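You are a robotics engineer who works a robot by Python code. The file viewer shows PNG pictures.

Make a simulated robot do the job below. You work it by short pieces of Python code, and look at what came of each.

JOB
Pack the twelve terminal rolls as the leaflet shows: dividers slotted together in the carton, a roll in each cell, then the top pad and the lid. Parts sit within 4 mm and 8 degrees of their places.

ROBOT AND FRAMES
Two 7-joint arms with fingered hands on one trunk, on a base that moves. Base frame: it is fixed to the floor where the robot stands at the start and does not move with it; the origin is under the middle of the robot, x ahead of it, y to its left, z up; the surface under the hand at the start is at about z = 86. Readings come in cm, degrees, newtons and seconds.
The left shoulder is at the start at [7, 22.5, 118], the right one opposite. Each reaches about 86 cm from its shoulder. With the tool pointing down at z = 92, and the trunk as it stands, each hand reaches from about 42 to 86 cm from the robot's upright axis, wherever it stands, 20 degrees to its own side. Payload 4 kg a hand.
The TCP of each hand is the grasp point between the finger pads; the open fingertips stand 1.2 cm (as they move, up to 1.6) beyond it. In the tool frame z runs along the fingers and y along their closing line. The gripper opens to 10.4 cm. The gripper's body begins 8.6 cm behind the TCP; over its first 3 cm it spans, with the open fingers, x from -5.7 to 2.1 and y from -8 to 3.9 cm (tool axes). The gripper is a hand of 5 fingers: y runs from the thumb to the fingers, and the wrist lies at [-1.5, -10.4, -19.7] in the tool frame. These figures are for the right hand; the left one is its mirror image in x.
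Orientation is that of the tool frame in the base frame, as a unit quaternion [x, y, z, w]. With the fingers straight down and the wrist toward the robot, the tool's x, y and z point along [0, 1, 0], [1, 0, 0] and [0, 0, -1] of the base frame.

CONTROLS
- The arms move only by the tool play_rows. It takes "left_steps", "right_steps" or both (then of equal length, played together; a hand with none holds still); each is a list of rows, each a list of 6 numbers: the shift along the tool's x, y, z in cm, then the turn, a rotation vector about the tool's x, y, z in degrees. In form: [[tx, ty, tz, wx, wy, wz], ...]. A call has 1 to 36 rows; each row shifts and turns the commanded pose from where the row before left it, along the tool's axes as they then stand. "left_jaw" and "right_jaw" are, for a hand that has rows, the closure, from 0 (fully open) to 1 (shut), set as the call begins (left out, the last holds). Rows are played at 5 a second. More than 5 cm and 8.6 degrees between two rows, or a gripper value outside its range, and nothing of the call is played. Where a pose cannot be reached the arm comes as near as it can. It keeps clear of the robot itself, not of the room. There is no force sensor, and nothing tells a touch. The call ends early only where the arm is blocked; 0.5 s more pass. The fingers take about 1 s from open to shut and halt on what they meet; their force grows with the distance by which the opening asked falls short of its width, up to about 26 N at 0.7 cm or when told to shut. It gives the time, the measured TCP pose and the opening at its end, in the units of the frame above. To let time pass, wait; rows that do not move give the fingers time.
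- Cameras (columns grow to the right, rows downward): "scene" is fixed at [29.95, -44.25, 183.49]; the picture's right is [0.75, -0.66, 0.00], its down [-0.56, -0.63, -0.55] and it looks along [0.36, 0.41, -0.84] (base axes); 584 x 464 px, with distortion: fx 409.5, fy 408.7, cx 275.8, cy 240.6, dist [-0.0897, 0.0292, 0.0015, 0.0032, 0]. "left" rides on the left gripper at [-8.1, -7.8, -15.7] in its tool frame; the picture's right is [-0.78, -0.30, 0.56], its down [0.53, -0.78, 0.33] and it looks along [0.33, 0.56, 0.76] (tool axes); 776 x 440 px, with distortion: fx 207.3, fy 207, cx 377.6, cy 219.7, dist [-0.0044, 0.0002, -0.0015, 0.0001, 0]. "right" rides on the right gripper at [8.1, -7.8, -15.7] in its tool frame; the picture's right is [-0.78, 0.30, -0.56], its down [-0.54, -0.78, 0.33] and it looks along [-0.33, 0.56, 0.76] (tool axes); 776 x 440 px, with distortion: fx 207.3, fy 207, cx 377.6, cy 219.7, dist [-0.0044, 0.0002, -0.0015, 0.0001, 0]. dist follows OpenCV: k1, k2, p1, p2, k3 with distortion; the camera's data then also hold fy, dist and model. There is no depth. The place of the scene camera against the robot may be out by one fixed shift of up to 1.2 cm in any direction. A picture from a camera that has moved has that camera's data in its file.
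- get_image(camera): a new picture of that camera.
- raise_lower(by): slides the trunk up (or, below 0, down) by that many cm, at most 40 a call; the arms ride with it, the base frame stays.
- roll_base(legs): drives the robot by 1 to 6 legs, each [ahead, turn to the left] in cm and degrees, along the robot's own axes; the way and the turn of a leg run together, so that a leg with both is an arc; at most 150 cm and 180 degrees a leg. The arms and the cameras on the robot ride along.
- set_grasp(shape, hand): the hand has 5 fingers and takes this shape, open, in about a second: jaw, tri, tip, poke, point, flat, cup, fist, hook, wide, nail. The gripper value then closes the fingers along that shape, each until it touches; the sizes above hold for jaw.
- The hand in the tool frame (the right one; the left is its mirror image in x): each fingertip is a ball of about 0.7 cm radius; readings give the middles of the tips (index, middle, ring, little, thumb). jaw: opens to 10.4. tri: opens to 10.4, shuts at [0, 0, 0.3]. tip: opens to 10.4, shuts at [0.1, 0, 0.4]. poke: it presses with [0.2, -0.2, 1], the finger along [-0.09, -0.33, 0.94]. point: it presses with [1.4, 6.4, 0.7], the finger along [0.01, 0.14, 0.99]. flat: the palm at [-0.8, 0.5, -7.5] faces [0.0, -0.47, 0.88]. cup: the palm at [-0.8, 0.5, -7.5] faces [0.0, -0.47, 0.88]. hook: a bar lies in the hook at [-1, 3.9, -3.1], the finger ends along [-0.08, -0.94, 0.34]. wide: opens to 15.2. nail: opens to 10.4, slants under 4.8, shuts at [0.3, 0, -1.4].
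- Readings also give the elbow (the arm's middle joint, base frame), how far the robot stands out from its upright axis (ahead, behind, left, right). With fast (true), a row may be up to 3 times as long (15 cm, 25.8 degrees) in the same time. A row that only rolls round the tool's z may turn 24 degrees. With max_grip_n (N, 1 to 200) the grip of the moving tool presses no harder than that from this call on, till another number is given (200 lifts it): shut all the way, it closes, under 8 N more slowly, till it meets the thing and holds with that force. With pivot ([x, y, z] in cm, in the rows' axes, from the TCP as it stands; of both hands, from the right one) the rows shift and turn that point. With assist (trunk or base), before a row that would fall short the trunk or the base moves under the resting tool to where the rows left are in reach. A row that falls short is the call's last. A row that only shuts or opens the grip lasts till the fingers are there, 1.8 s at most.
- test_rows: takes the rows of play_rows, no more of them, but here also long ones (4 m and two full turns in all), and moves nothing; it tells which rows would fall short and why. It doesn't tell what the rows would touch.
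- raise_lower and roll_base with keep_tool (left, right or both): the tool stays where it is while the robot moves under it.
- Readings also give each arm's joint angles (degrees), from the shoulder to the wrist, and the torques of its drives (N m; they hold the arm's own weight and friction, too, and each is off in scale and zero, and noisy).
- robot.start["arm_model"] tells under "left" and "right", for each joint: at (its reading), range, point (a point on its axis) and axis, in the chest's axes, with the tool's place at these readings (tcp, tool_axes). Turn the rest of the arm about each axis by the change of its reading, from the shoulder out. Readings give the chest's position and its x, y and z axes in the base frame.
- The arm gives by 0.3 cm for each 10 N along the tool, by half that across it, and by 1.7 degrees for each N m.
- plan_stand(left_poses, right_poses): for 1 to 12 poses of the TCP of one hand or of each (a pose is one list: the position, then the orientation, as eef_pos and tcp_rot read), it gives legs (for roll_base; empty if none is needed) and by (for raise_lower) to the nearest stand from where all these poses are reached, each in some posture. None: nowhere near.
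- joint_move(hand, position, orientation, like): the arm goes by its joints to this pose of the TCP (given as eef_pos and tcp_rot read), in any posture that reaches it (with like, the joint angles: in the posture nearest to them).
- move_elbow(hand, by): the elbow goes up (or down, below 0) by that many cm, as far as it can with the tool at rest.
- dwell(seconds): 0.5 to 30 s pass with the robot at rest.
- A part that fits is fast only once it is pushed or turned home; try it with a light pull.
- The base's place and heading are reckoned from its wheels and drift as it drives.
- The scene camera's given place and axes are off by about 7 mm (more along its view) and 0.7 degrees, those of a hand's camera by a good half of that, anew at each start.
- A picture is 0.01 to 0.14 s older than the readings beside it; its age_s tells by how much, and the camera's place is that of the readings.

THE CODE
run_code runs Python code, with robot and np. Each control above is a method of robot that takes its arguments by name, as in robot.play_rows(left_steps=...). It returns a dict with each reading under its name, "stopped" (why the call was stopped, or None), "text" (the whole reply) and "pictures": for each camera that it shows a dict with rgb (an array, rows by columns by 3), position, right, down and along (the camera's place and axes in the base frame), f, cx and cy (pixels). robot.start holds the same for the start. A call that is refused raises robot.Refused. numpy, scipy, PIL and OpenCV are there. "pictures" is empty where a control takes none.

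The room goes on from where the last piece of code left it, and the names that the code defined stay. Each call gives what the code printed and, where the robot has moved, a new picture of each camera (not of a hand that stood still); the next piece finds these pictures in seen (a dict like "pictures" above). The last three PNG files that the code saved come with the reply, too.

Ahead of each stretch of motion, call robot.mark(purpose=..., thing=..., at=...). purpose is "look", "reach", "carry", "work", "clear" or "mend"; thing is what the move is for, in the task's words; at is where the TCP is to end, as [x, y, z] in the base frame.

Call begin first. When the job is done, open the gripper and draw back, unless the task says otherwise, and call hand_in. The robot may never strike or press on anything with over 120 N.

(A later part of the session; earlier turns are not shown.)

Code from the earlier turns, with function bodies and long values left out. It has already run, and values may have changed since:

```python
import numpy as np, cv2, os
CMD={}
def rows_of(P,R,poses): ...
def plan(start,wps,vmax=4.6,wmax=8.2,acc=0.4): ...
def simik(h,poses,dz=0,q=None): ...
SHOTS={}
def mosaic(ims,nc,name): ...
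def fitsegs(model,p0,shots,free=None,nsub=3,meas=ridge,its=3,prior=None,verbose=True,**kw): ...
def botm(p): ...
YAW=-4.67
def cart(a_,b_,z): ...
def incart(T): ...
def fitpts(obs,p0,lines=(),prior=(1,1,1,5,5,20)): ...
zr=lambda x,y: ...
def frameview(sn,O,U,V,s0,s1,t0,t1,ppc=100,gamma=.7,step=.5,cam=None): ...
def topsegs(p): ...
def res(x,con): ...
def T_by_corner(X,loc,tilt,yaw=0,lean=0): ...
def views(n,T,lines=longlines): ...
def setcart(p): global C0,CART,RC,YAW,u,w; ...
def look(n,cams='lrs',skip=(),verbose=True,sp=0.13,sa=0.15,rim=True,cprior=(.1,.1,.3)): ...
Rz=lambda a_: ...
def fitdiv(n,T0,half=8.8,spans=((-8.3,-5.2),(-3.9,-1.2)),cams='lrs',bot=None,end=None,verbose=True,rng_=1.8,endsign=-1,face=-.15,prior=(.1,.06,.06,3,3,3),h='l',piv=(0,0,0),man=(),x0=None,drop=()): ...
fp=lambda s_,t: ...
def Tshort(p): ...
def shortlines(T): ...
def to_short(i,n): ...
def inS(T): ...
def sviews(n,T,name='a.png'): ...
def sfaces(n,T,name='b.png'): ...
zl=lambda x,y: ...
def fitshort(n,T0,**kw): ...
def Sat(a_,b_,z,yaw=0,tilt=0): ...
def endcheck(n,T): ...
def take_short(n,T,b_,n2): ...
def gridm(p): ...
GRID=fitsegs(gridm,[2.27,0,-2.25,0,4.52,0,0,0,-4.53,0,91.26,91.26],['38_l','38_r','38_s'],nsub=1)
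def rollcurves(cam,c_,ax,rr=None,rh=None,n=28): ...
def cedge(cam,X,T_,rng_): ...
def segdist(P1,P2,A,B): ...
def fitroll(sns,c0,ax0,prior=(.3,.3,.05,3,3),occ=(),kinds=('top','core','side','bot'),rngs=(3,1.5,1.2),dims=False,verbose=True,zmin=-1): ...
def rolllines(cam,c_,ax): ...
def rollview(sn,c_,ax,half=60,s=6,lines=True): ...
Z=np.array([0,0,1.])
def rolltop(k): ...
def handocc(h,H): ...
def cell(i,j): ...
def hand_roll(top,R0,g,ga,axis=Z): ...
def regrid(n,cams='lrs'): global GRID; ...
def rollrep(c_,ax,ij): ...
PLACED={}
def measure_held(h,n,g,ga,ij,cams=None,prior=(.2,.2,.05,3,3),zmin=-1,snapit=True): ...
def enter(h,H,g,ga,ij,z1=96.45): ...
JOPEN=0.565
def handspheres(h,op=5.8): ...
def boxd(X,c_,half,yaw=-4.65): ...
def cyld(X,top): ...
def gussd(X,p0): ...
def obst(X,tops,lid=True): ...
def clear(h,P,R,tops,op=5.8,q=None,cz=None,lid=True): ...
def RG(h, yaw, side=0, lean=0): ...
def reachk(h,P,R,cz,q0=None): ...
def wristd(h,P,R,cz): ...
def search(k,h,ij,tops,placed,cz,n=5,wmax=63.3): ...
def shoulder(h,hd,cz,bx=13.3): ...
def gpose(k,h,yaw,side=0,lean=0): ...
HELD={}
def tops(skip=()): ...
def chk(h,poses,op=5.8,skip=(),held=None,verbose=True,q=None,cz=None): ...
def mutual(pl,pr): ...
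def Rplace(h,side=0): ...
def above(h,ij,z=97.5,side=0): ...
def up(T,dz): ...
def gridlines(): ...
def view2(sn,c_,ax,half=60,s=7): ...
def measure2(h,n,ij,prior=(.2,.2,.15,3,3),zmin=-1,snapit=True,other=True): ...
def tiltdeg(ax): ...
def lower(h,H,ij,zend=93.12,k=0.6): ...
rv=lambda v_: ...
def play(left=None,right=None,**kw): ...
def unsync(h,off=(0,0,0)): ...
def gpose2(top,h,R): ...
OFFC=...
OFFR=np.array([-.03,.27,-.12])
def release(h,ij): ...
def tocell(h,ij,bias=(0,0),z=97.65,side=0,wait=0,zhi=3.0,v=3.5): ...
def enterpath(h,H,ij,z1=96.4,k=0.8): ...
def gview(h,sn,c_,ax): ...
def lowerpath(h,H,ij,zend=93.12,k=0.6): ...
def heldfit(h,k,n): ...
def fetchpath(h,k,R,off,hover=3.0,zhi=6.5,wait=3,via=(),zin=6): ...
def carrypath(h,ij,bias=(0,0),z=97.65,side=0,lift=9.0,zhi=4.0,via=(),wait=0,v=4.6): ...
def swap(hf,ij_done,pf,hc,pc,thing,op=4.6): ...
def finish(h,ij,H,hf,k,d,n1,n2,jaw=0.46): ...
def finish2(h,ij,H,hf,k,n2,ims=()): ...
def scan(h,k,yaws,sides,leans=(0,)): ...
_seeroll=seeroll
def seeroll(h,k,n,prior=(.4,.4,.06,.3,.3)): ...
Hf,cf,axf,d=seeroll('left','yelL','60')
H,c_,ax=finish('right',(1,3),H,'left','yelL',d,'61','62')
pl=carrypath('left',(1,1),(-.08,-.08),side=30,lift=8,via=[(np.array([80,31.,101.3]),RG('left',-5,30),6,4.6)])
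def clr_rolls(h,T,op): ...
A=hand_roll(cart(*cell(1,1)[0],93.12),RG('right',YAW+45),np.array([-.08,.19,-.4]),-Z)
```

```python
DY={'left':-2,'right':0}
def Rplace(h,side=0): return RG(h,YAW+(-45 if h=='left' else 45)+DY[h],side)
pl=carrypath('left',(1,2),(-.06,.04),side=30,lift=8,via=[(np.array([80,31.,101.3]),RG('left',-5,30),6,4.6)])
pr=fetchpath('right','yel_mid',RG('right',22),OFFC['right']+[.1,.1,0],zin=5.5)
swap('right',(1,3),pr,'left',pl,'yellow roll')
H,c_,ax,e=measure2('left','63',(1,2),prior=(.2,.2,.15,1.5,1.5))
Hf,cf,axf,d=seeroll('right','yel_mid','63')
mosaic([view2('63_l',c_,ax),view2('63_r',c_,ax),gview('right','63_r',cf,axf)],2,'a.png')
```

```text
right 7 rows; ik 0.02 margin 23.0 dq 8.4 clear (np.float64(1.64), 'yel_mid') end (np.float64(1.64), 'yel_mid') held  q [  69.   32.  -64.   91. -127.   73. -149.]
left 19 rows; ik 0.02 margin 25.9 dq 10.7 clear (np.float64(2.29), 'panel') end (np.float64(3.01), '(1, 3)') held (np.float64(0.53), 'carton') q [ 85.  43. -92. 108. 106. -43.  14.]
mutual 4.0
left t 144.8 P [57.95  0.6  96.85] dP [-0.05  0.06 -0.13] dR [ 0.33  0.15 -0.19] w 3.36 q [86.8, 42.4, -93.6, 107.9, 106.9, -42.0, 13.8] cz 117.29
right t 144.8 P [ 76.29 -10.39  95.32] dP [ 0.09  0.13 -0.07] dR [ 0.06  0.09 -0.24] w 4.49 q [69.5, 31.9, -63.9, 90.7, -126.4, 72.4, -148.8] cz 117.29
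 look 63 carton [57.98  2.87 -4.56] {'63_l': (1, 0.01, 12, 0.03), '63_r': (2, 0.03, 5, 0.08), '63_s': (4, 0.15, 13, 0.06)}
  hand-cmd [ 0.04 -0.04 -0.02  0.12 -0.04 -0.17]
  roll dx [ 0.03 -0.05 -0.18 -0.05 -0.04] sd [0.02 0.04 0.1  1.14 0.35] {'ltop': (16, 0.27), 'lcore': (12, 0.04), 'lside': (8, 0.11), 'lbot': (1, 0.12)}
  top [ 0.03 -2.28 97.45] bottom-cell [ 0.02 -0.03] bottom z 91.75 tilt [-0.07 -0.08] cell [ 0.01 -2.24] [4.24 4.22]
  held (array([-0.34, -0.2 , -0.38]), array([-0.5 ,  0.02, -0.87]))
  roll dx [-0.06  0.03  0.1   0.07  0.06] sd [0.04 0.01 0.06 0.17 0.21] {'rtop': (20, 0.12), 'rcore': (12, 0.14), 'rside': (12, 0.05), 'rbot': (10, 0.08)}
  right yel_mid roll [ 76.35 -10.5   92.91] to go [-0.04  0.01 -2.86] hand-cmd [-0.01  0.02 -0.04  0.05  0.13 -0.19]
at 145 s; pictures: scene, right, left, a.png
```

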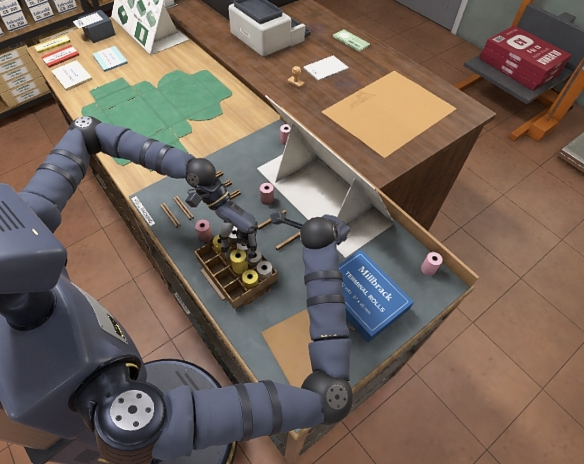

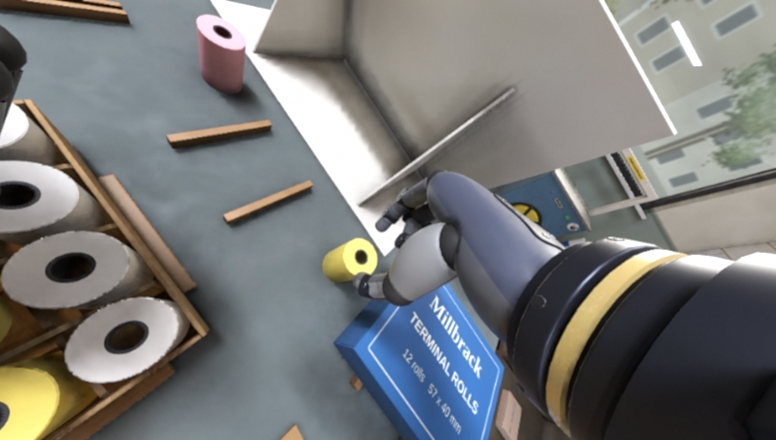

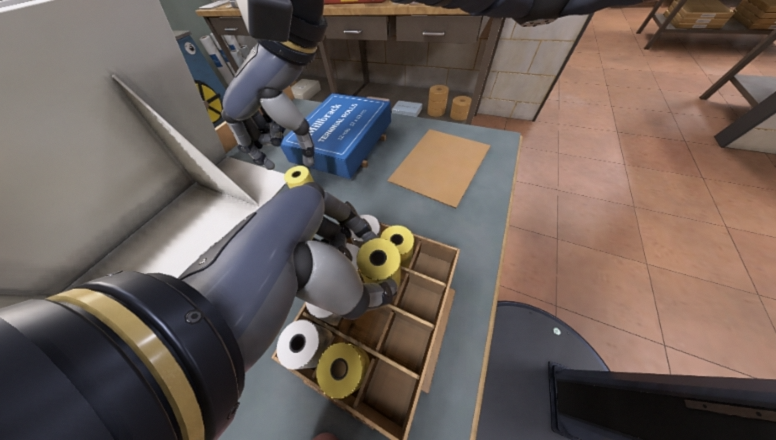

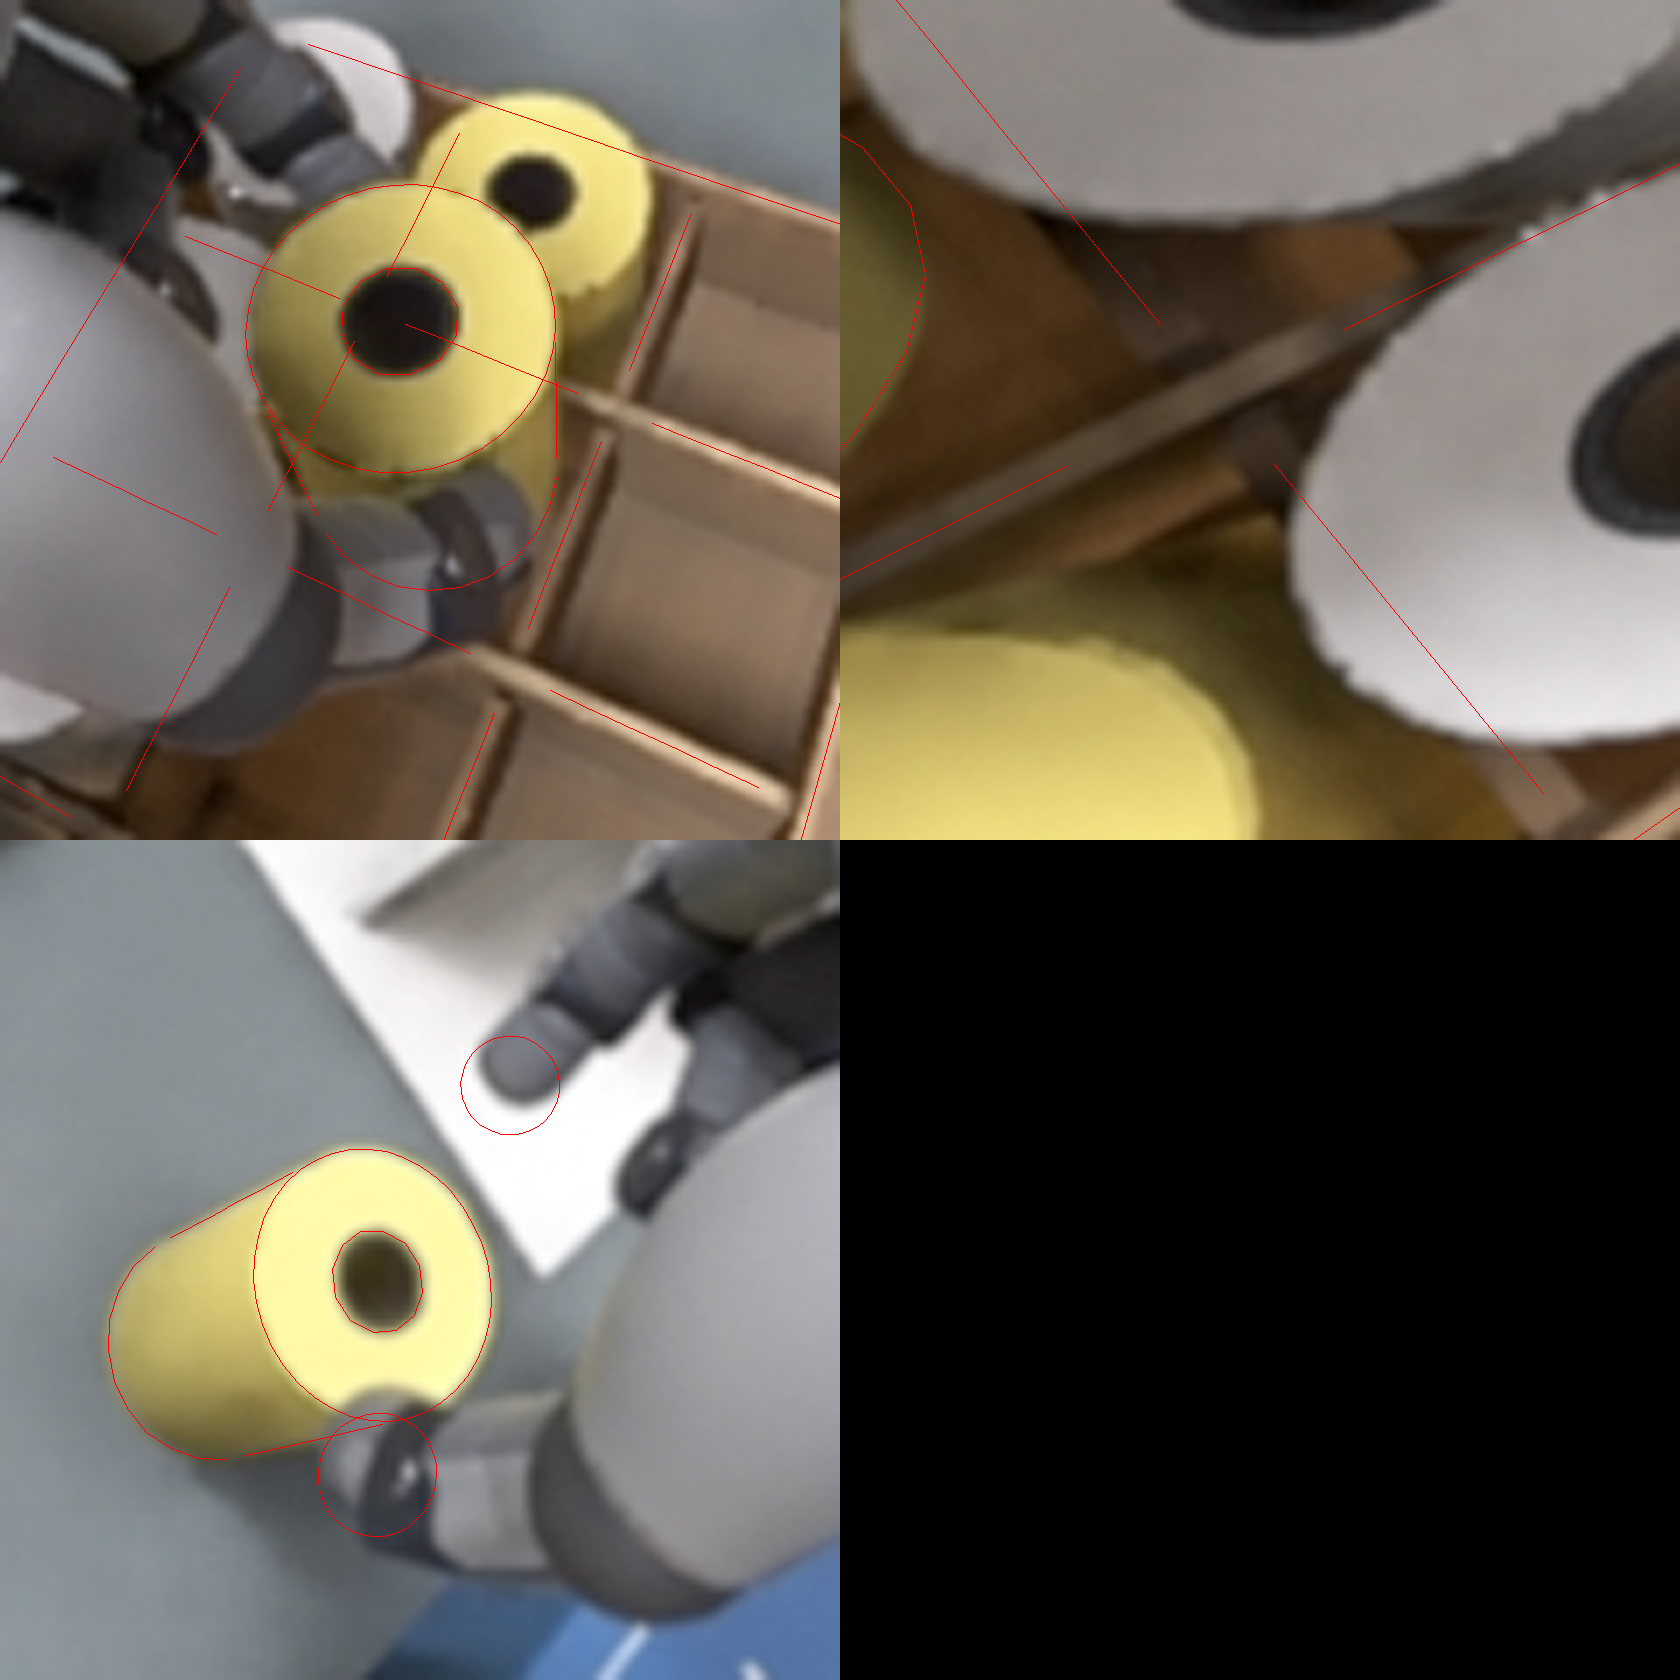

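```python
print(mutual([up(CMD['left'],-4.4)],[up(CMD['right'],-2.9)]),mutual([up(CMD['left'],-1.2)],[up(CMD['right'],-2.9)]))
H,c_,ax=finish('left',(1,2),H,'right','yel_mid',d+[0,0,-.05],'64','65')
```

```text
7.7 5.1
left t 146.1 P [57.9   0.64 95.78] dP [-0.12  0.12 -0.12] dR [ 0.2   0.19 -0.02] w 3.36 q [85.7, 42.3, -94.0, 107.8, 106.0, -41.2, 13.6] cz 117.29
right t 146.1 P [ 76.47 -10.41  92.43] dP [ 0.31  0.11 -0.05] dR [ 0.06  0.09 -0.24] w 5.57 q [67.0, 32.0, -65.2, 90.1, -128.4, 69.3, -148.4] cz 117.29
 look 64 carton [57.98  2.87 -4.57] {'64_l': (0, 0, 11, 0.03), '64_r': (0, 0, 3, 0.05), '64_s': (4, 0.14, 12, 0.04)}
  hand-cmd [-0.05 -0.08  0.04  0.09  0.09  0.  ]
  roll dx [ 0.    0.01 -0.01  0.33  0.07] sd [0.02 0.04 0.09 1.32 0.46] {'ltop': (14, 0.22), 'lcore': (12, 0.09), 'lside': (7, 0.18)}
  top [-0.03 -2.33 96.43] bottom-cell [-0.07 -0.02] bottom z 90.73 tilt [ 0.13 -0.49] cell [ 0.03 -2.26] [4.29 4.23]
  held (array([-0.33, -0.21, -0.38]), array([-0.5 ,  0.02, -0.86]))
  roll dx [-0.02  0.05  0.09  0.07  0.18] sd [0.04 0.01 0.06 0.17 0.19] {'rtop': (18, 0.09), 'rcore': (12, 0.1), 'rside': (10, 0.08), 'rbot': (10, 0.06)}
  right yel_mid roll [ 76.39 -10.47  92.9 ] to go [ 0.   -0.01 -0.03] hand-cmd [ 0.02  0.06  0.02  0.08  0.19 -0.17]
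left t 147.6 P [58.03  0.67 92.5 ] dP [-0.01  0.16 -0.13] dR [ 0.2   0.19 -0.02] w 3.36 q [82.0, 41.9, -95.0, 106.5, 103.9, -39.0, 11.6] cz 117.29
right t 147.6 P [ 76.47 -10.41  92.42] dP [ 0.31  0.11 -0.06] dR [ 0.06  0.09 -0.24] w 3.55 q [67.0, 32.0, -65.3, 90.1, -128.4, 69.3, -148.4] cz 117.29
 look 65 carton [57.98  2.86 -4.64] {'65_l': (0, 0, 8, 0.06), '65_r': (0, 0, 2, 0.02), '65_s': (3, 0.13, 13, 0.05)}
  hand-cmd [-0.02 -0.01  0.13  0.09  0.09  0.01]
  roll dx [-0.02 -0.09 -0.06 -0.34 -0.99] sd [0.02 0.04 0.08 0.88 1.07] {'ltop': (17, 0.09), 'lcore': (12, 0.1), 'lside': (2, 0.3)}
  top [-0.01 -2.35 93.19] bottom-cell [ 0.04 -0.06] bottom z 87.49 tilt [-0.88 -0.22] cell [ 0.03 -2.27] [4.29 4.26]
  held (array([-0.36, -0.16, -0.28]), array([-0.51,  0.01, -0.86]))
  roll dx [-0.11  0.08  0.17  0.11 -0.26] sd [0.05 0.02 0.08 0.2  0.26] {'rtop': (14, 0.17), 'rcore': (12, 0.11), 'rside': (9, 0.07), 'rbot': (10, 0.08)}
  right holds (array([-0.03,  0.09, -0.49]), array([ 0.  , -0.01, -1.  ])) w 3.55 tilt 0.3
at 148 s; pictures: scene, right, left, a.png
```

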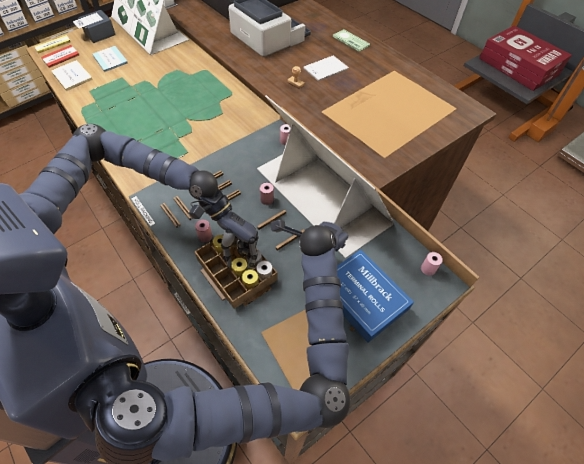

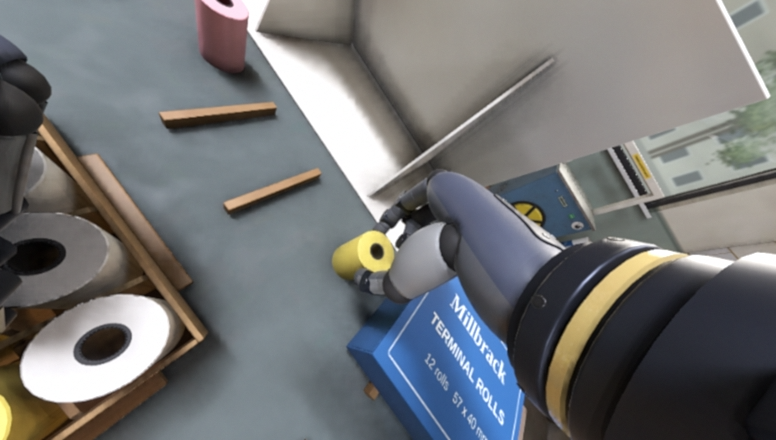

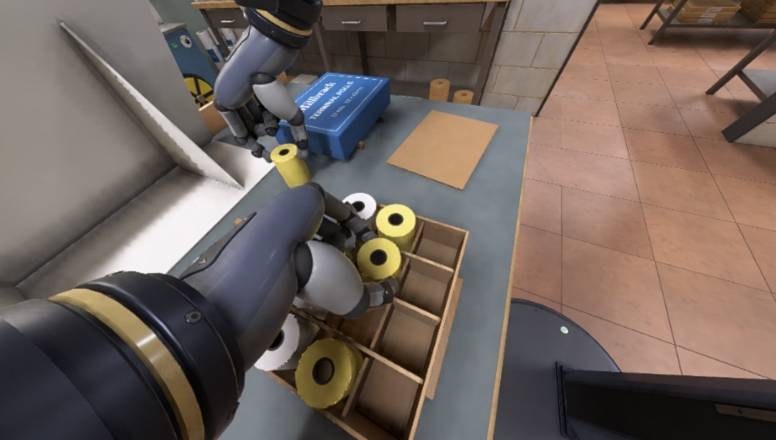

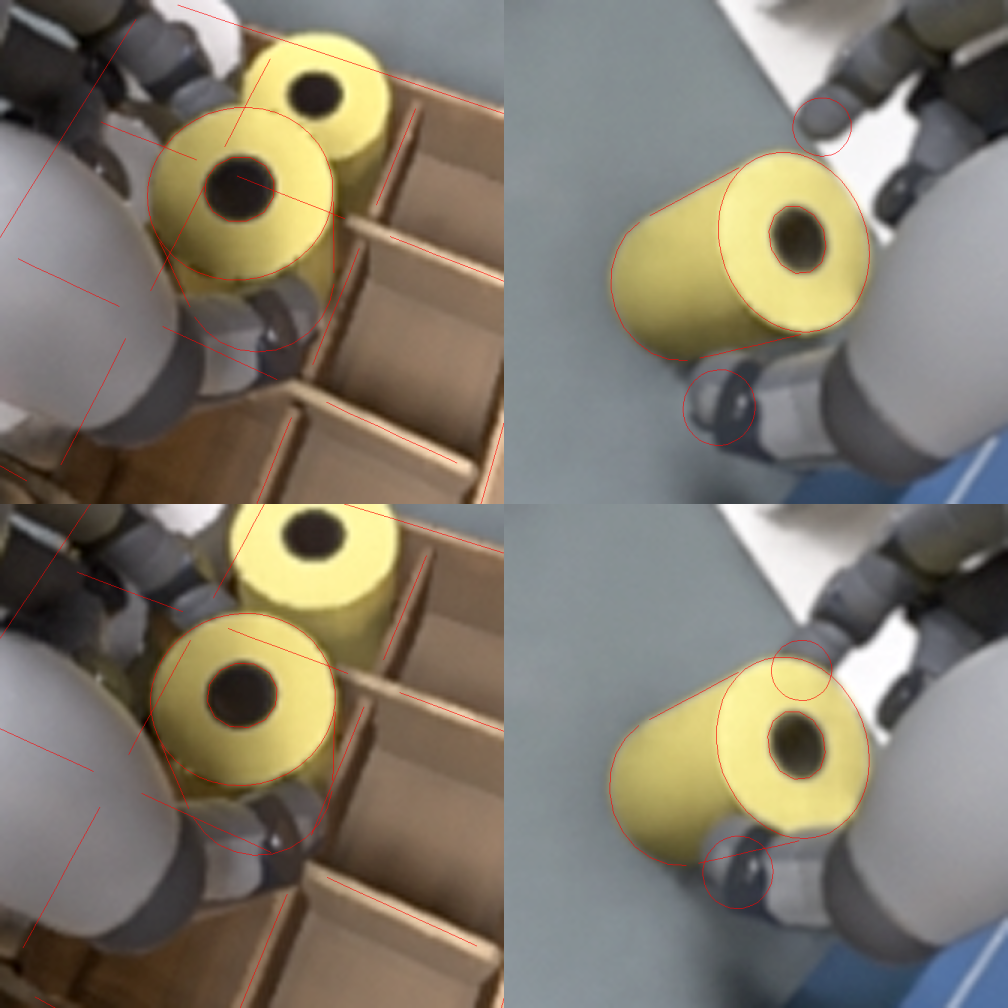

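```python
scan('left','pink2',(-60,-50,-40,-30),(0,15))
PLACED[(1,2)]=cart(*cell(1,2)[0],93.11)
for dy in (-8,-4,0,4):
    A=hand_roll(cart(*cell(1,1)[0],93.15),RG('right',YAW+45+dy),*HELD['right']); print(dy,clr_rolls('right',A,4.0))
```

```text
lean 0 side 0 -60: e0.02 m36 c3.89 gusset up4.46 | -50: e0.02 m36 c3.58 gusset up4.62 | -40: e0.02 m36 c3.56 gusset up4.9 | -30: e0.02 m36 c3.85 gusset up5.29
lean 0 side 15 -60: e0.02 m36 c1.9 gusset up3.54 | -50: e0.02 m36 c1.67 gusset up3.44 | -40: e0.02 m36 c1.91 gusset up3.81 | -30: e0.02 m36 c2.73 gusset up4.59
-8 [(0.12, 'carton'), (0.18, '(0, 1)'), (0.4, '(0, 0)')]
-4 [(0.12, 'carton'), (0.28, '(1, 0)'), (0.36, '(0, 1)')]
0 [(0.07, '(1, 0)'), (0.12, 'carton'), (0.39, '(1, 2)')]
4 [(-0.14, '(1, 0)'), (0.12, 'carton'), (0.17, '(1, 2)')]
at 148 s; pictures: none, as the robot has not moved
```

```python
DY={'left':0,'right':-4}
pl=fetchpath('left','pink2',RG('left',-45),OFFC['left'],zin=5.5)
pr=carrypath('right',(1,1),(-.08,0),lift=8.3,wait=3,zhi=4.2,v=3.2,z=97.7)
swap('left',(1,2),pl,'right',pr,'yellow roll')
H,c_,ax,e=measure2('right','66',(1,1),prior=(.2,.2,.1,1.5,1.5))
Hf,cf,axf,d=seeroll('left','pink2','66')
mosaic([view2('66_r',c_,ax),gview('left','66_l',cf,axf)],2,'a.png')
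```

```text
left 8 rows; ik 0.01 margin 38.1 dq 7.1 clear (np.float64(1.75), 'pink2') end (np.float64(1.75), 'pink2') held  q [ 90.  37. -94.  73.  98. -50. -12.]
right 18 rows; ik 0.02 margin 23.2 dq 4.2 clear (np.float64(3.13), 'lid') end (np.float64(3.16), '(0, 1)') held (np.float64(0.55), '(1, 0)') q [  71.   19.  -71.  117. -131.   87. -128.]
mutual 5.1
left t 152.4 P [80.14 15.55 95.35] dP [-0.   -0.02 -0.12] dR [ 0.04 -0.11  0.03] w 4.4 q [90.5, 37.1, -94.3, 73.4, 98.3, -49.7, -11.5] cz 117.0
right t 152.4 P [58.31  5.48 97.28] dP [0.29 0.38 0.07] dR [-0.06  0.19  0.15] w 3.29 q [70.7, 18.7, -70.5, 116.1, -130.6, 87.1, -128.4] cz 117.0
 look 66 carton [57.99  2.9  -4.69] {'66_l': (0, 0, 7, 0.04), '66_r': (2, 0.13, 13, 0.05), '66_s': (3, 0.13, 10, 0.05)}
  hand-cmd [ 0.06  0.08 -0.04  0.03  0.1   0.12]
  roll dx [ 0.06 -0.03 -0.06 -0.54  1.81] sd [0.04 0.01 0.06 0.21 0.23] {'rtop': (14, 0.15), 'rcore': (12, 0.16), 'rside': (8, 0.12), 'rbot': (10, 0.09)}
  top [ 0.07  2.3  97.6 ] bottom-cell [-0.14 -0.04] bottom z 91.9 tilt [1.87 0.66] cell [0.02 2.27] [4.3  4.23]
  held (array([-0.09,  0.13, -0.43]), array([-0.01,  0.02, -1.  ]))
  roll dx [ 0.01 -0.06 -0.18 -0.17  0.15] sd [0.04 0.01 0.07 0.2  0.26] {'ltop': (22, 0.24), 'lcore': (12, 0.07), 'lside': (14, 0.12), 'lbot': (8, 0.17)}
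  left pink2 roll [80.04 15.59 92.63] to go [ 0.15  0.01 -3.14] hand-cmd [-0.15 -0.07 -0.04  0.03 -0.2  -0.18]
at 152 s; pictures: scene, right, left, a.png
```

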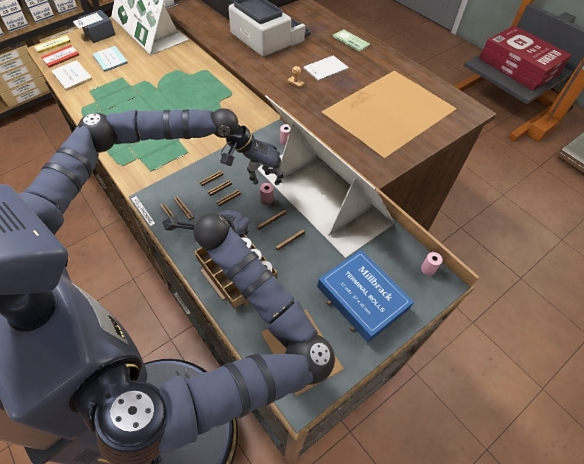

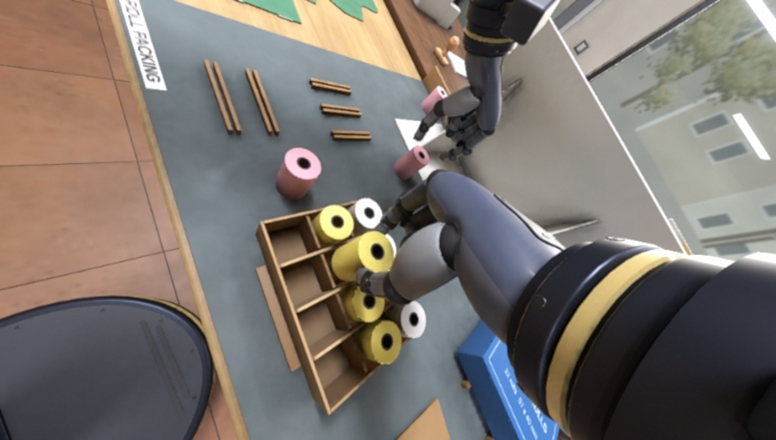

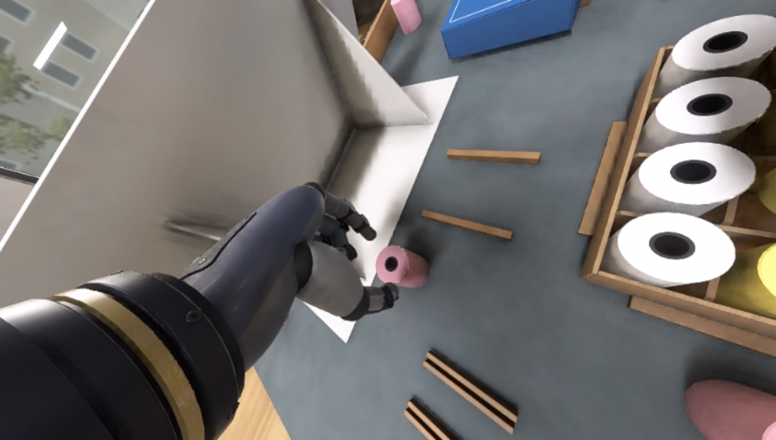

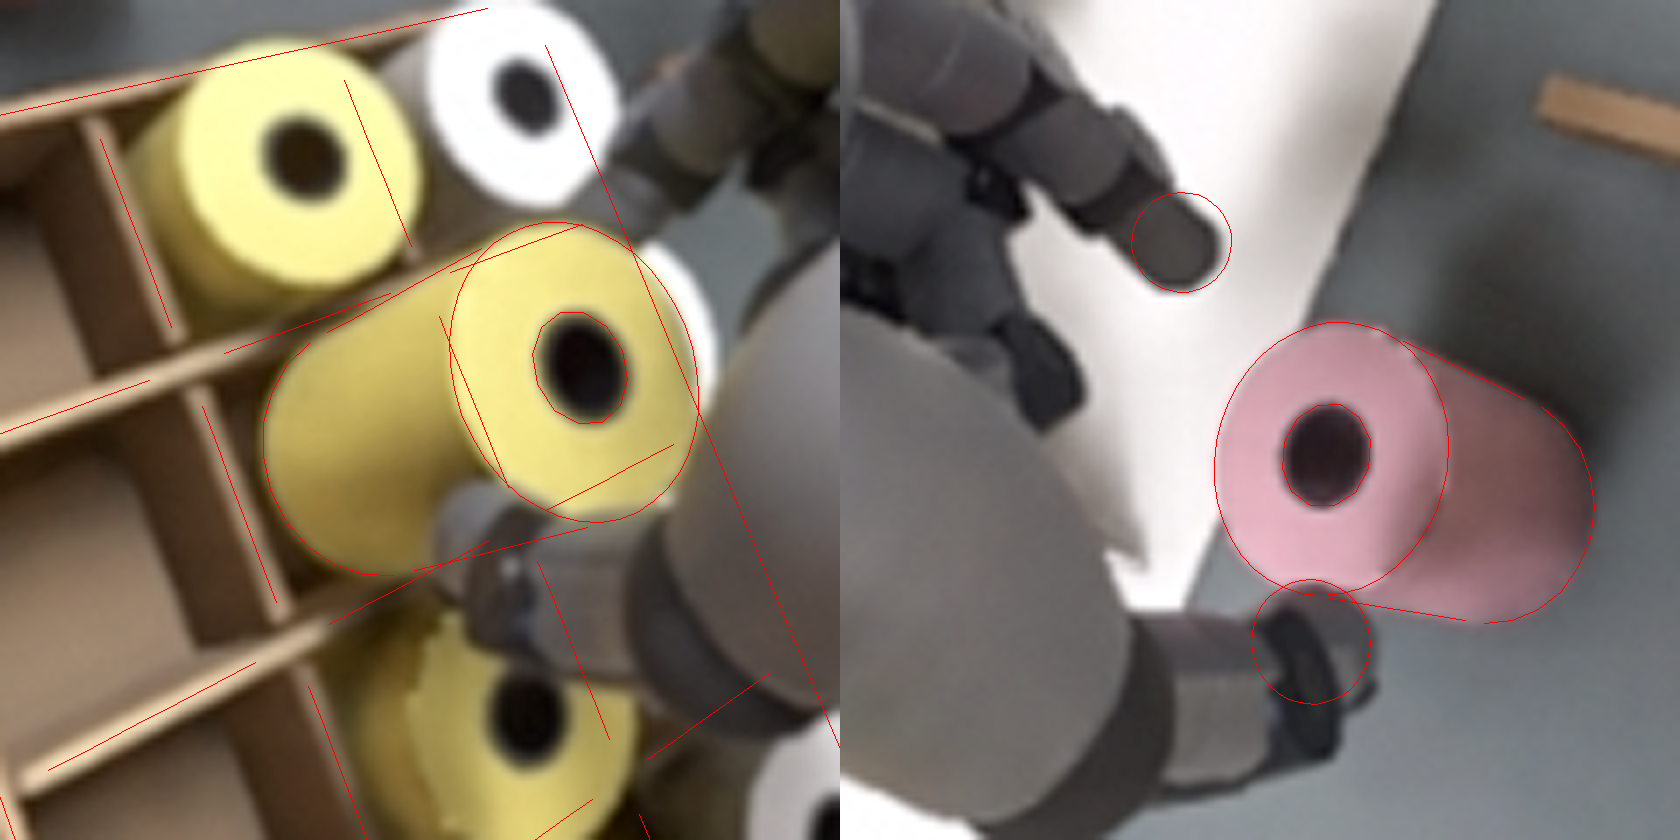

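```python
H,c_,ax=finish('right',(1,1),H,'left','pink2',d+[-.05,0,.08],'67','68')
```

```text
left t 154.4 P [80.31 15.49 92.28] dP [ 0.06 -0.09 -0.13] dR [ 0.04 -0.11  0.03] w 5.51 q [88.0, 36.4, -95.9, 72.0, 98.3, -46.4, -12.8] cz 117.04
right t 154.4 P [58.2   5.35 96.06] dP [0.15 0.18 0.09] dR [-0.14  0.1   0.04] w 3.31 q [69.3, 19.6, -72.3, 117.6, -134.5, 85.4, -127.6] cz 117.04
 look 67 carton [58.    2.94 -4.66] {'67_l': (0, 0, 6, 0.0), '67_r': (1, 0.03, 12, 0.07), '67_s': (2, 0.13, 11, 0.06)}
  hand-cmd [ 0.09  0.01 -0.05 -0.19  0.19 -0.06]
  roll dx [ 0.    0.    0.05  0.13 -0.99] sd [0.08 0.01 0.11 0.33 0.92] {'rtop': (13, 0.18), 'rcore': (12, 0.24), 'rside': (7, 0.11)}
  top [ 0.11  2.25 96.4 ] bottom-cell [ 0.2  -0.02] bottom z 90.7 tilt [-0.81 -0.01] cell [-0.01  2.28] [4.27 4.21]
  held (array([-0.09,  0.13, -0.47]), array([-0.  ,  0.01, -1.  ]))
  roll dx [-0.02 -0.04 -0.18 -0.08 -0.05] sd [0.04 0.01 0.05 0.18 0.22] {'ltop': (17, 0.25), 'lcore': (12, 0.18), 'lside': (10, 0.11), 'lbot': (9, 0.08)}
  left pink2 roll [80.01 15.62 92.63] to go [-0.09 -0.02 -0.03] hand-cmd [-0.04 -0.02 -0.09 -0.   -0.1  -0.14]
left t 155.9 P [80.31 15.5  92.27] dP [ 0.06 -0.08 -0.14] dR [ 0.09 -0.21 -0.08] w 3.41 q [88.0, 36.4, -95.9, 72.0, 98.3, -46.3, -12.8] cz 117.04
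right t 155.9 P [58.28  5.4  92.65] dP [0.25 0.19 0.01] dR [-0.19  0.    0.03] w 3.32 q [66.3, 20.5, -75.4, 117.0, -138.6, 82.0, -127.4] cz 117.04
 look 68 carton [57.99  2.93 -4.67] {'68_l': (0, 0, 6, 0.03), '68_r': (1, 0.02, 10, 0.05), '68_s': (3, 0.13, 10, 0.08)}
  hand-cmd [ 0.11 -0.07 -0.01 -0.11  0.1  -0.05]
  roll dx [ 0.02 -0.02 -0.03 -0.46  0.3 ] sd [0.07 0.01 0.1  0.74 0.64] {'rtop': (13, 0.06), 'rcore': (12, 0.14), 'rside': (2, 0.11)}
  top [ 0.14  2.21 93.08] bottom-cell [ 0.14 -0.1 ] bottom z 87.38 tilt [-0.62  0.39] cell [0.06 2.28] [4.4  4.21]
  held (array([-0.11,  0.14, -0.44]), array([ 0.  ,  0.02, -1.  ]))
  roll dx [ 0.1  -0.11 -0.28  0.26  0.92] sd [0.08 0.02 0.09 0.26 0.58] {'ltop': (9, 0.5), 'lcore': (12, 0.12), 'lside': (9, 0.05), 'lbot': (6, 0.06)}
  left holds (array([-0.04, -0.03, -0.23]), array([ 0.01,  0.02, -1.  ])) w 3.41 tilt 1.0
at 156 s; pictures: scene, right, left, a.png
```

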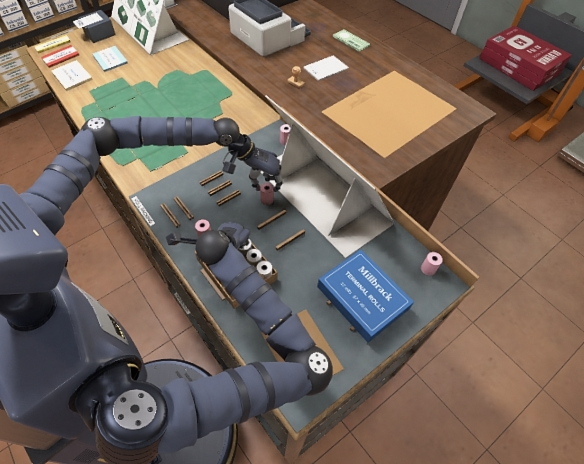

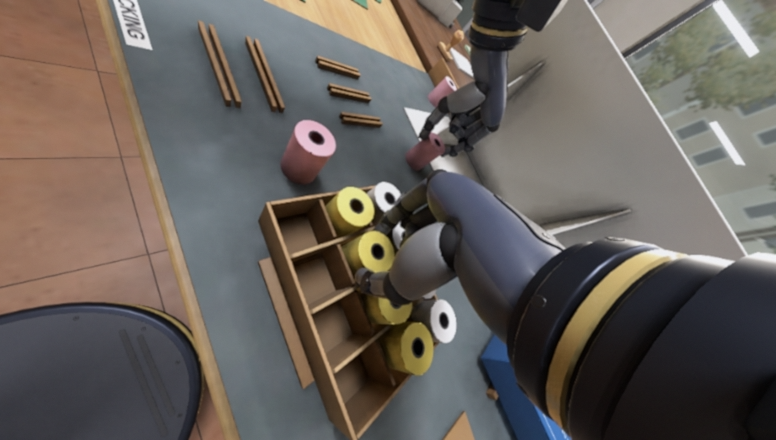

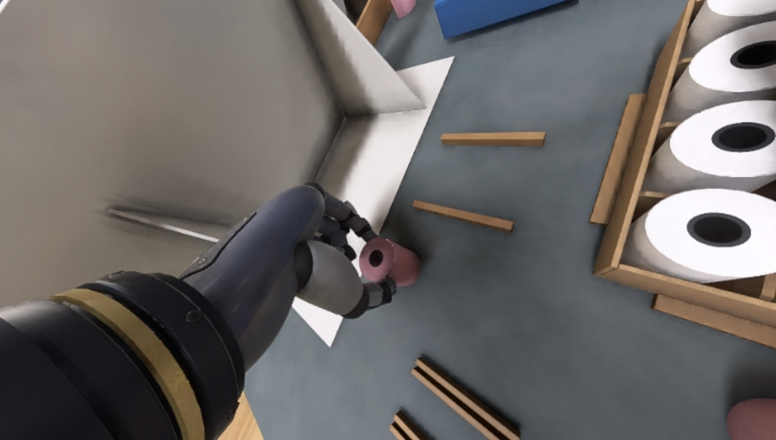

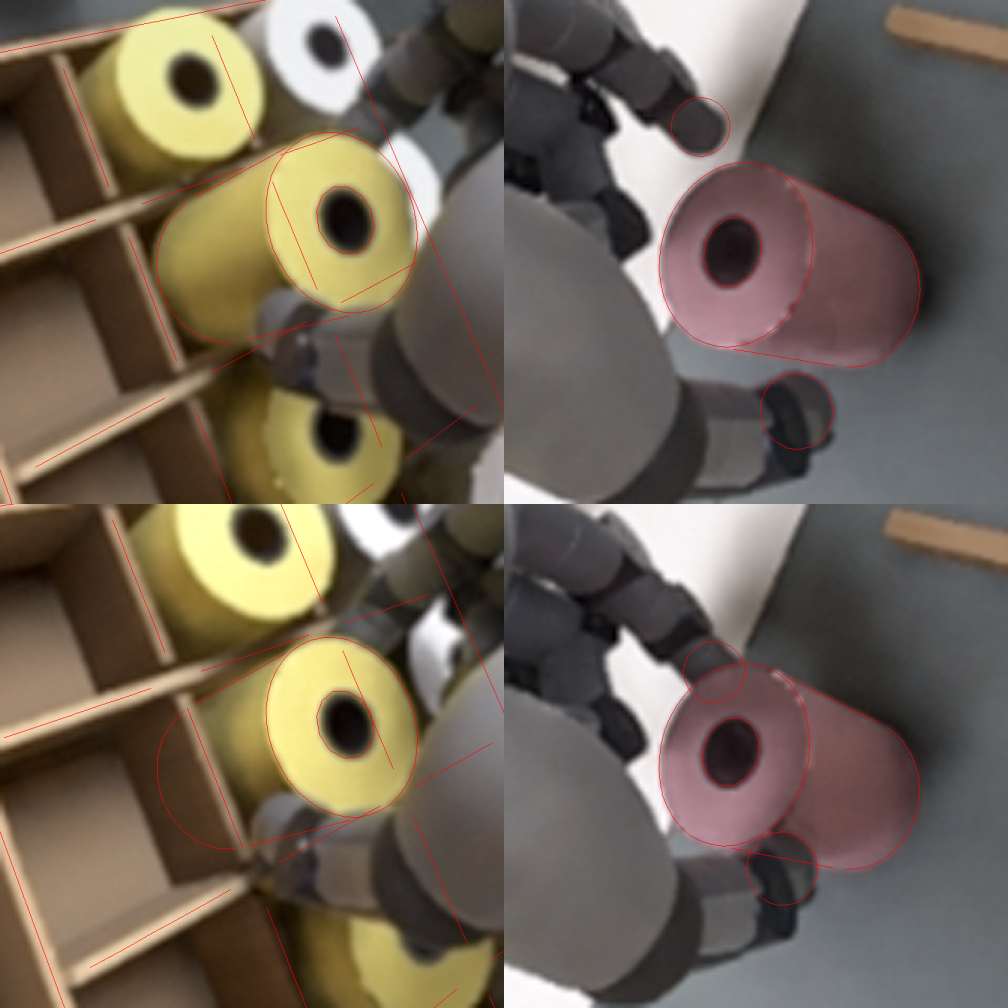

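```python
print(GRID)
scan('right','pinkR',(-70,-62,-55,-45),(25,30,35))
PLACED[(1,1)]=cart(*cell(1,1)[0],93.11)
for dy in (-6,-3,0,3,6):
    for side in (25,30,35):
        R=RG('right',YAW+45+dy,side); A=gpose2(cart(*cell(2,3)[0],93.15),'right',R); print(dy,side,clr_rolls('right',A,4.0),simik('right',plan(CMD['right'],[(*up(A,9),3),(*A,0)]))[1:])
```

```text
[ 2.41 -0.01 -2.29  0.01  4.53 -0.03  0.02  0.01 -4.58 -0.03 91.26 91.22]
lean 0 side 25 -70: e0.71 m1 c2.02 rail up5.02 | -62: e0.03 m5 c1.57 rail up7.21 | -55: e0.01 m14 c1.21 rail up7.11 | -45: e0.01 m17 c0.76 rail up7.02
lean 0 side 30 -70: e0.02 m3 c2.06 rail up7.35 | -62: e0.01 m7 c1.62 rail up7.22 | -55: e0.01 m13 c1.27 rail up7.12 | -45: e0.01 m23 c0.82 rail up7.03
lean 0 side 35 -70: e0.01 m1 c2.09 rail up7.36 | -62: e0.02 m5 c1.66 rail up7.22 | -55: e0.02 m11 c1.3 rail up7.13 | -45: e0.01 m23 c0.85 rail up7.03
-6 25 [(0.14, '(1, 3)'), (0.25, 'carton'), (0.66, '(1, 2)')] (np.float64(0.0), np.float64(13.2))
-6 30 [(0.05, '(1, 3)'), (0.26, 'carton'), (0.67, '(1, 2)')] (np.float64(0.0), np.float64(14.3))
-6 35 [(-0.04, '(1, 3)'), (0.27, 'carton'), (0.69, '(1, 2)')] (np.float64(0.0), np.float64(15.8))
-3 25 [(0.25, 'carton'), (0.28, '(1, 3)'), (0.63, '(1, 2)')] (np.float64(0.0), np.float64(14.6))
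-3 30 [(0.18, '(1, 3)'), (0.26, 'carton'), (0.64, '(1, 2)')] (np.float64(0.0), np.float64(15.8))
-3 35 [(0.09, '(1, 3)'), (0.27, 'carton'), (0.65, '(1, 2)')] (np.float64(0.0), np.float64(17.4))
0 25 [(0.25, 'carton'), (0.42, '(1, 3)'), (0.62, '(1, 2)')] (np.float64(0.0), np.float64(16.0))
0 30 [(0.26, 'carton'), (0.33, '(1, 3)'), (0.62, '(1, 2)')] (np.float64(0.0), np.float64(17.4))
0 35 [(0.23, '(1, 3)'), (0.27, 'carton'), (0.62, '(1, 2)')] (np.float64(0.0), np.float64(19.0))
3 25 [(0.25, 'carton'), (0.57, '(1, 3)'), (0.63, '(1, 2)')] (np.float64(0.0), np.float64(17.4))
3 30 [(0.26, 'carton'), (0.48, '(1, 3)'), (0.61, '(1, 2)')] (np.float64(0.0), np.float64(19.0))
3 35 [(0.27, 'carton'), (0.38, '(1, 3)'), (0.6, '(1, 2)')] (np.float64(0.0), np.float64(18.9))
6 25 [(0.25, 'carton'), (0.65, '(1, 2)'), (0.72, '(1, 3)')] (np.float64(0.01), np.float64(18.8))
6 30 [(0.26, 'carton'), (0.62, '(1, 2)'), (0.63, '(1, 3)')] (np.float64(0.0), np.float64(17.9))
6 35 [(0.27, 'carton'), (0.4, '(1, 3)'), (0.59, '(1, 2)')] (np.float64(0.0), np.float64(14.6))
at 156 s; pictures: none, as the robot has not moved
```

```python
GRID[0]=2.27
def gridnear(p):
    o=gridm(p); return o[4:8]+[o[8],o[11],o[14]]
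def regrid(n,cams='lr'):
    global GRID
    sn=[n+'_'+c for c in cams if n+'_'+c in SHOTS and np.linalg.norm(SHOTS[n+'_'+c]['tool'][0]-cart(-4,0,95))<14]
    if sn: GRID=fitsegs(gridnear,GRID,sn,nsub=1,free=[2,4,6,8],prior=[.03]*12,its=2,verbose=False,rng_=1.3)
DY={'left':2,'right':2}
pr=fetchpath('right','pinkR',RG('right',-55,28),OFFR+[-.03,0,0],zin=7)
pl=carrypath('left',(2,2),(-.08,0),lift=8.5,wait=3,zhi=4.0,v=3.8)
PLACED[(1,1)]=cart(*cell(1,1)[0],93.11); print(clr_rolls('left',above('left',(2,2),93.12),4.0))
swap('right',(1,1),pr,'left',pl,'pink roll')
H,c_,ax,e=measure2('left','69',(2,2),prior=(.2,.2,.1,1.5,1.5))
Hf,cf,axf,d=seeroll('right','pinkR','69')
mosaic([view2('69_l',c_,ax),gview('right','69_r',cf,axf)],2,'a.png')
```

```text
[(0.35, 'carton'), (0.38, '(1, 2)'), (0.5, '(1, 3)')]
right 14 rows; ik 0.02 margin 13.9 dq 17.6 clear (np.float64(1.69), 'pinkR') end (np.float64(1.69), 'pinkR') held  q [  77.   17.  -53.   30. -150.   56. -102.]
left 18 rows; ik 0.02 margin 12.1 dq 9.3 clear (np.float64(3.42), '(1, 2)') end (np.float64(3.42), '(1, 2)') held (np.float64(0.53), 'carton') q [ 101.   37. -102.  132.   61.  -57.   59.]
mutual 6.5
left hand would fall short: row 15, 16, 17, 18 (row 15: the arm would meet the other arm; short by 3.1 cm and 0.0 degrees; the last pose is in reach with the trunk moved by 5.0 cm; with assist the robot looks for a place from which the rows are in reach)
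left fingertips at the last pose, as now bent (base frame): [[54.8, -0.7, 97.0], [53.5, 1.9, 102.4], [54.5, 3.3, 103.2], [55.2, 4.1, 103.8], [51.5, 3.0, 97.0]]
Traceback (most recent call last):
  File "code100", line 13, in <module>
    swap('right',(1,1),pr,'left',pl,'pink roll')
    ~~~~^^^^^^^^^^^^^^^^^^^^^^^^^^^^^^^^^^^^^^^^
  File "code84", line 13, in swap
    if 'every row is in reach' not in t: print(t); raise RuntimeError('reach')
                                                   ^^^^^^^^^^^^^^^^^^^^^^^^^^^
RuntimeError: reach
at 156 s; pictures: scene
```

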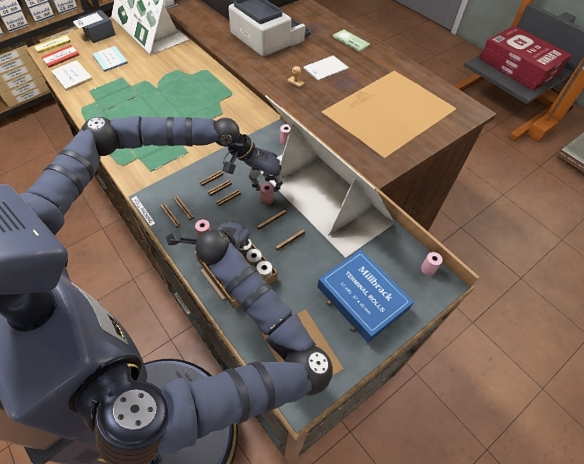

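```python
def test2(pl,pr):
    N=max(len(pl),len(pr)); f=lambda p:list(p)+[p[-1]]*(N-len(p))
    return robot.test_rows(left_steps=rows_of(*CMD['left'],f(pl)),right_steps=rows_of(*CMD['right'],f(pr)))['text']
def swap(hf,ij_done,pf,hc,pc,thing,op=4.6):
    PLACED[ij_done]=cart(*cell(*ij_done)[0],93.11)
    chk(hf,pf[6:],op,skip=[ij_done]); chk(hc,pc,4,held=HELD[hc]); P={hf:pf,hc:pc}; m=mutual(P['left'],P['right']); print('mutual',m)
    t=test2(P['left'],P['right'])
    if 'fall short' in t or 'in reach' not in t: print(t); raise RuntimeError('reach')
    assert m>3
    robot.mark(purpose='carry',thing=thing,at=pc[-1][0].round(1).tolist())
    play(**P,**{hf+'_jaw':JOPEN})
swap('right',(1,1),pr,'left',pl,'pink roll')
H,c_,ax,e=measure2('left','69',(2,2),prior=(.2,.2,.1,1.5,1.5))
Hf,cf,axf,d=seeroll('right','pinkR','69')
mosaic([view2('69_l',c_,ax),gview('right','69_r',cf,axf)],2,'a.png')
```

```text
right 14 rows; ik 0.02 margin 13.9 dq 17.6 clear (np.float64(1.69), 'pinkR') end (np.float64(1.69), 'pinkR') held  q [  77.   17.  -53.   30. -150.   56. -102.]
left 18 rows; ik 0.02 margin 12.1 dq 9.3 clear (np.float64(3.42), '(1, 2)') end (np.float64(3.42), '(1, 2)') held (np.float64(0.53), 'carton') q [ 101.   37. -102.  132.   61.  -57.   59.]
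mutual 6.5
left t 161.1 P [53.2   0.94 97.29] dP [-0.04 -0.11 -0.13] dR [ 0.05  0.04 -0.03] w 3.37 q [100.0, 36.6, -101.3, 132.0, 59.9, -57.6, 58.7] cz 117.4
right t 161.1 P [ 97.16 -32.01  95.32] dP [ 0.25 -0.49 -0.07] dR [ 0.01 -0.04  0.15] w 4.44 q [78.0, 17.9, -58.4, 28.0, -145.2, 53.8, -101.4] cz 117.4
 look 69 carton [57.97  2.89 -4.66] {'69_l': (1, 0.05, 11, 0.05), '69_r': (0, 0, 0, 0), '69_s': (1, 0.01, 13, 0.2)}
  hand-cmd [ 0.01 -0.14  0.11  0.24 -0.06 -0.16]
  roll dx [-0.01  0.02 -0.   -0.42 -0.69] sd [0.04 0.02 0.06 0.26 0.27] {'ltop': (12, 0.27), 'lcore': (12, 0.12), 'lside': (6, 0.39), 'lbot': (11, 0.13)}
  top [-4.61 -2.35 97.76] bottom-cell [ 0.02 -0.09] bottom z 92.06 tilt [-0.76  0.12] cell [-4.56 -2.27] [4.23 4.29]
  held (array([-0.04, -0.06, -0.23]), array([ 0.01,  0.  , -1.  ]))
  roll dx [-0.04 -0.73  0.03  0.02 -0.04] sd [0.03 0.03 0.07 0.27 0.28] {'rtop': (14, 0.06), 'rcore': (9, 0.07), 'rside': (7, 0.09)}
  right pinkR roll [ 97.04 -32.36  92.84] to go [-0.15 -0.14 -3.03] hand-cmd [ 0.12 -0.59  0.06  0.08 -0.01  0.01]
at 161 s; pictures: scene, right, left, a.png
```

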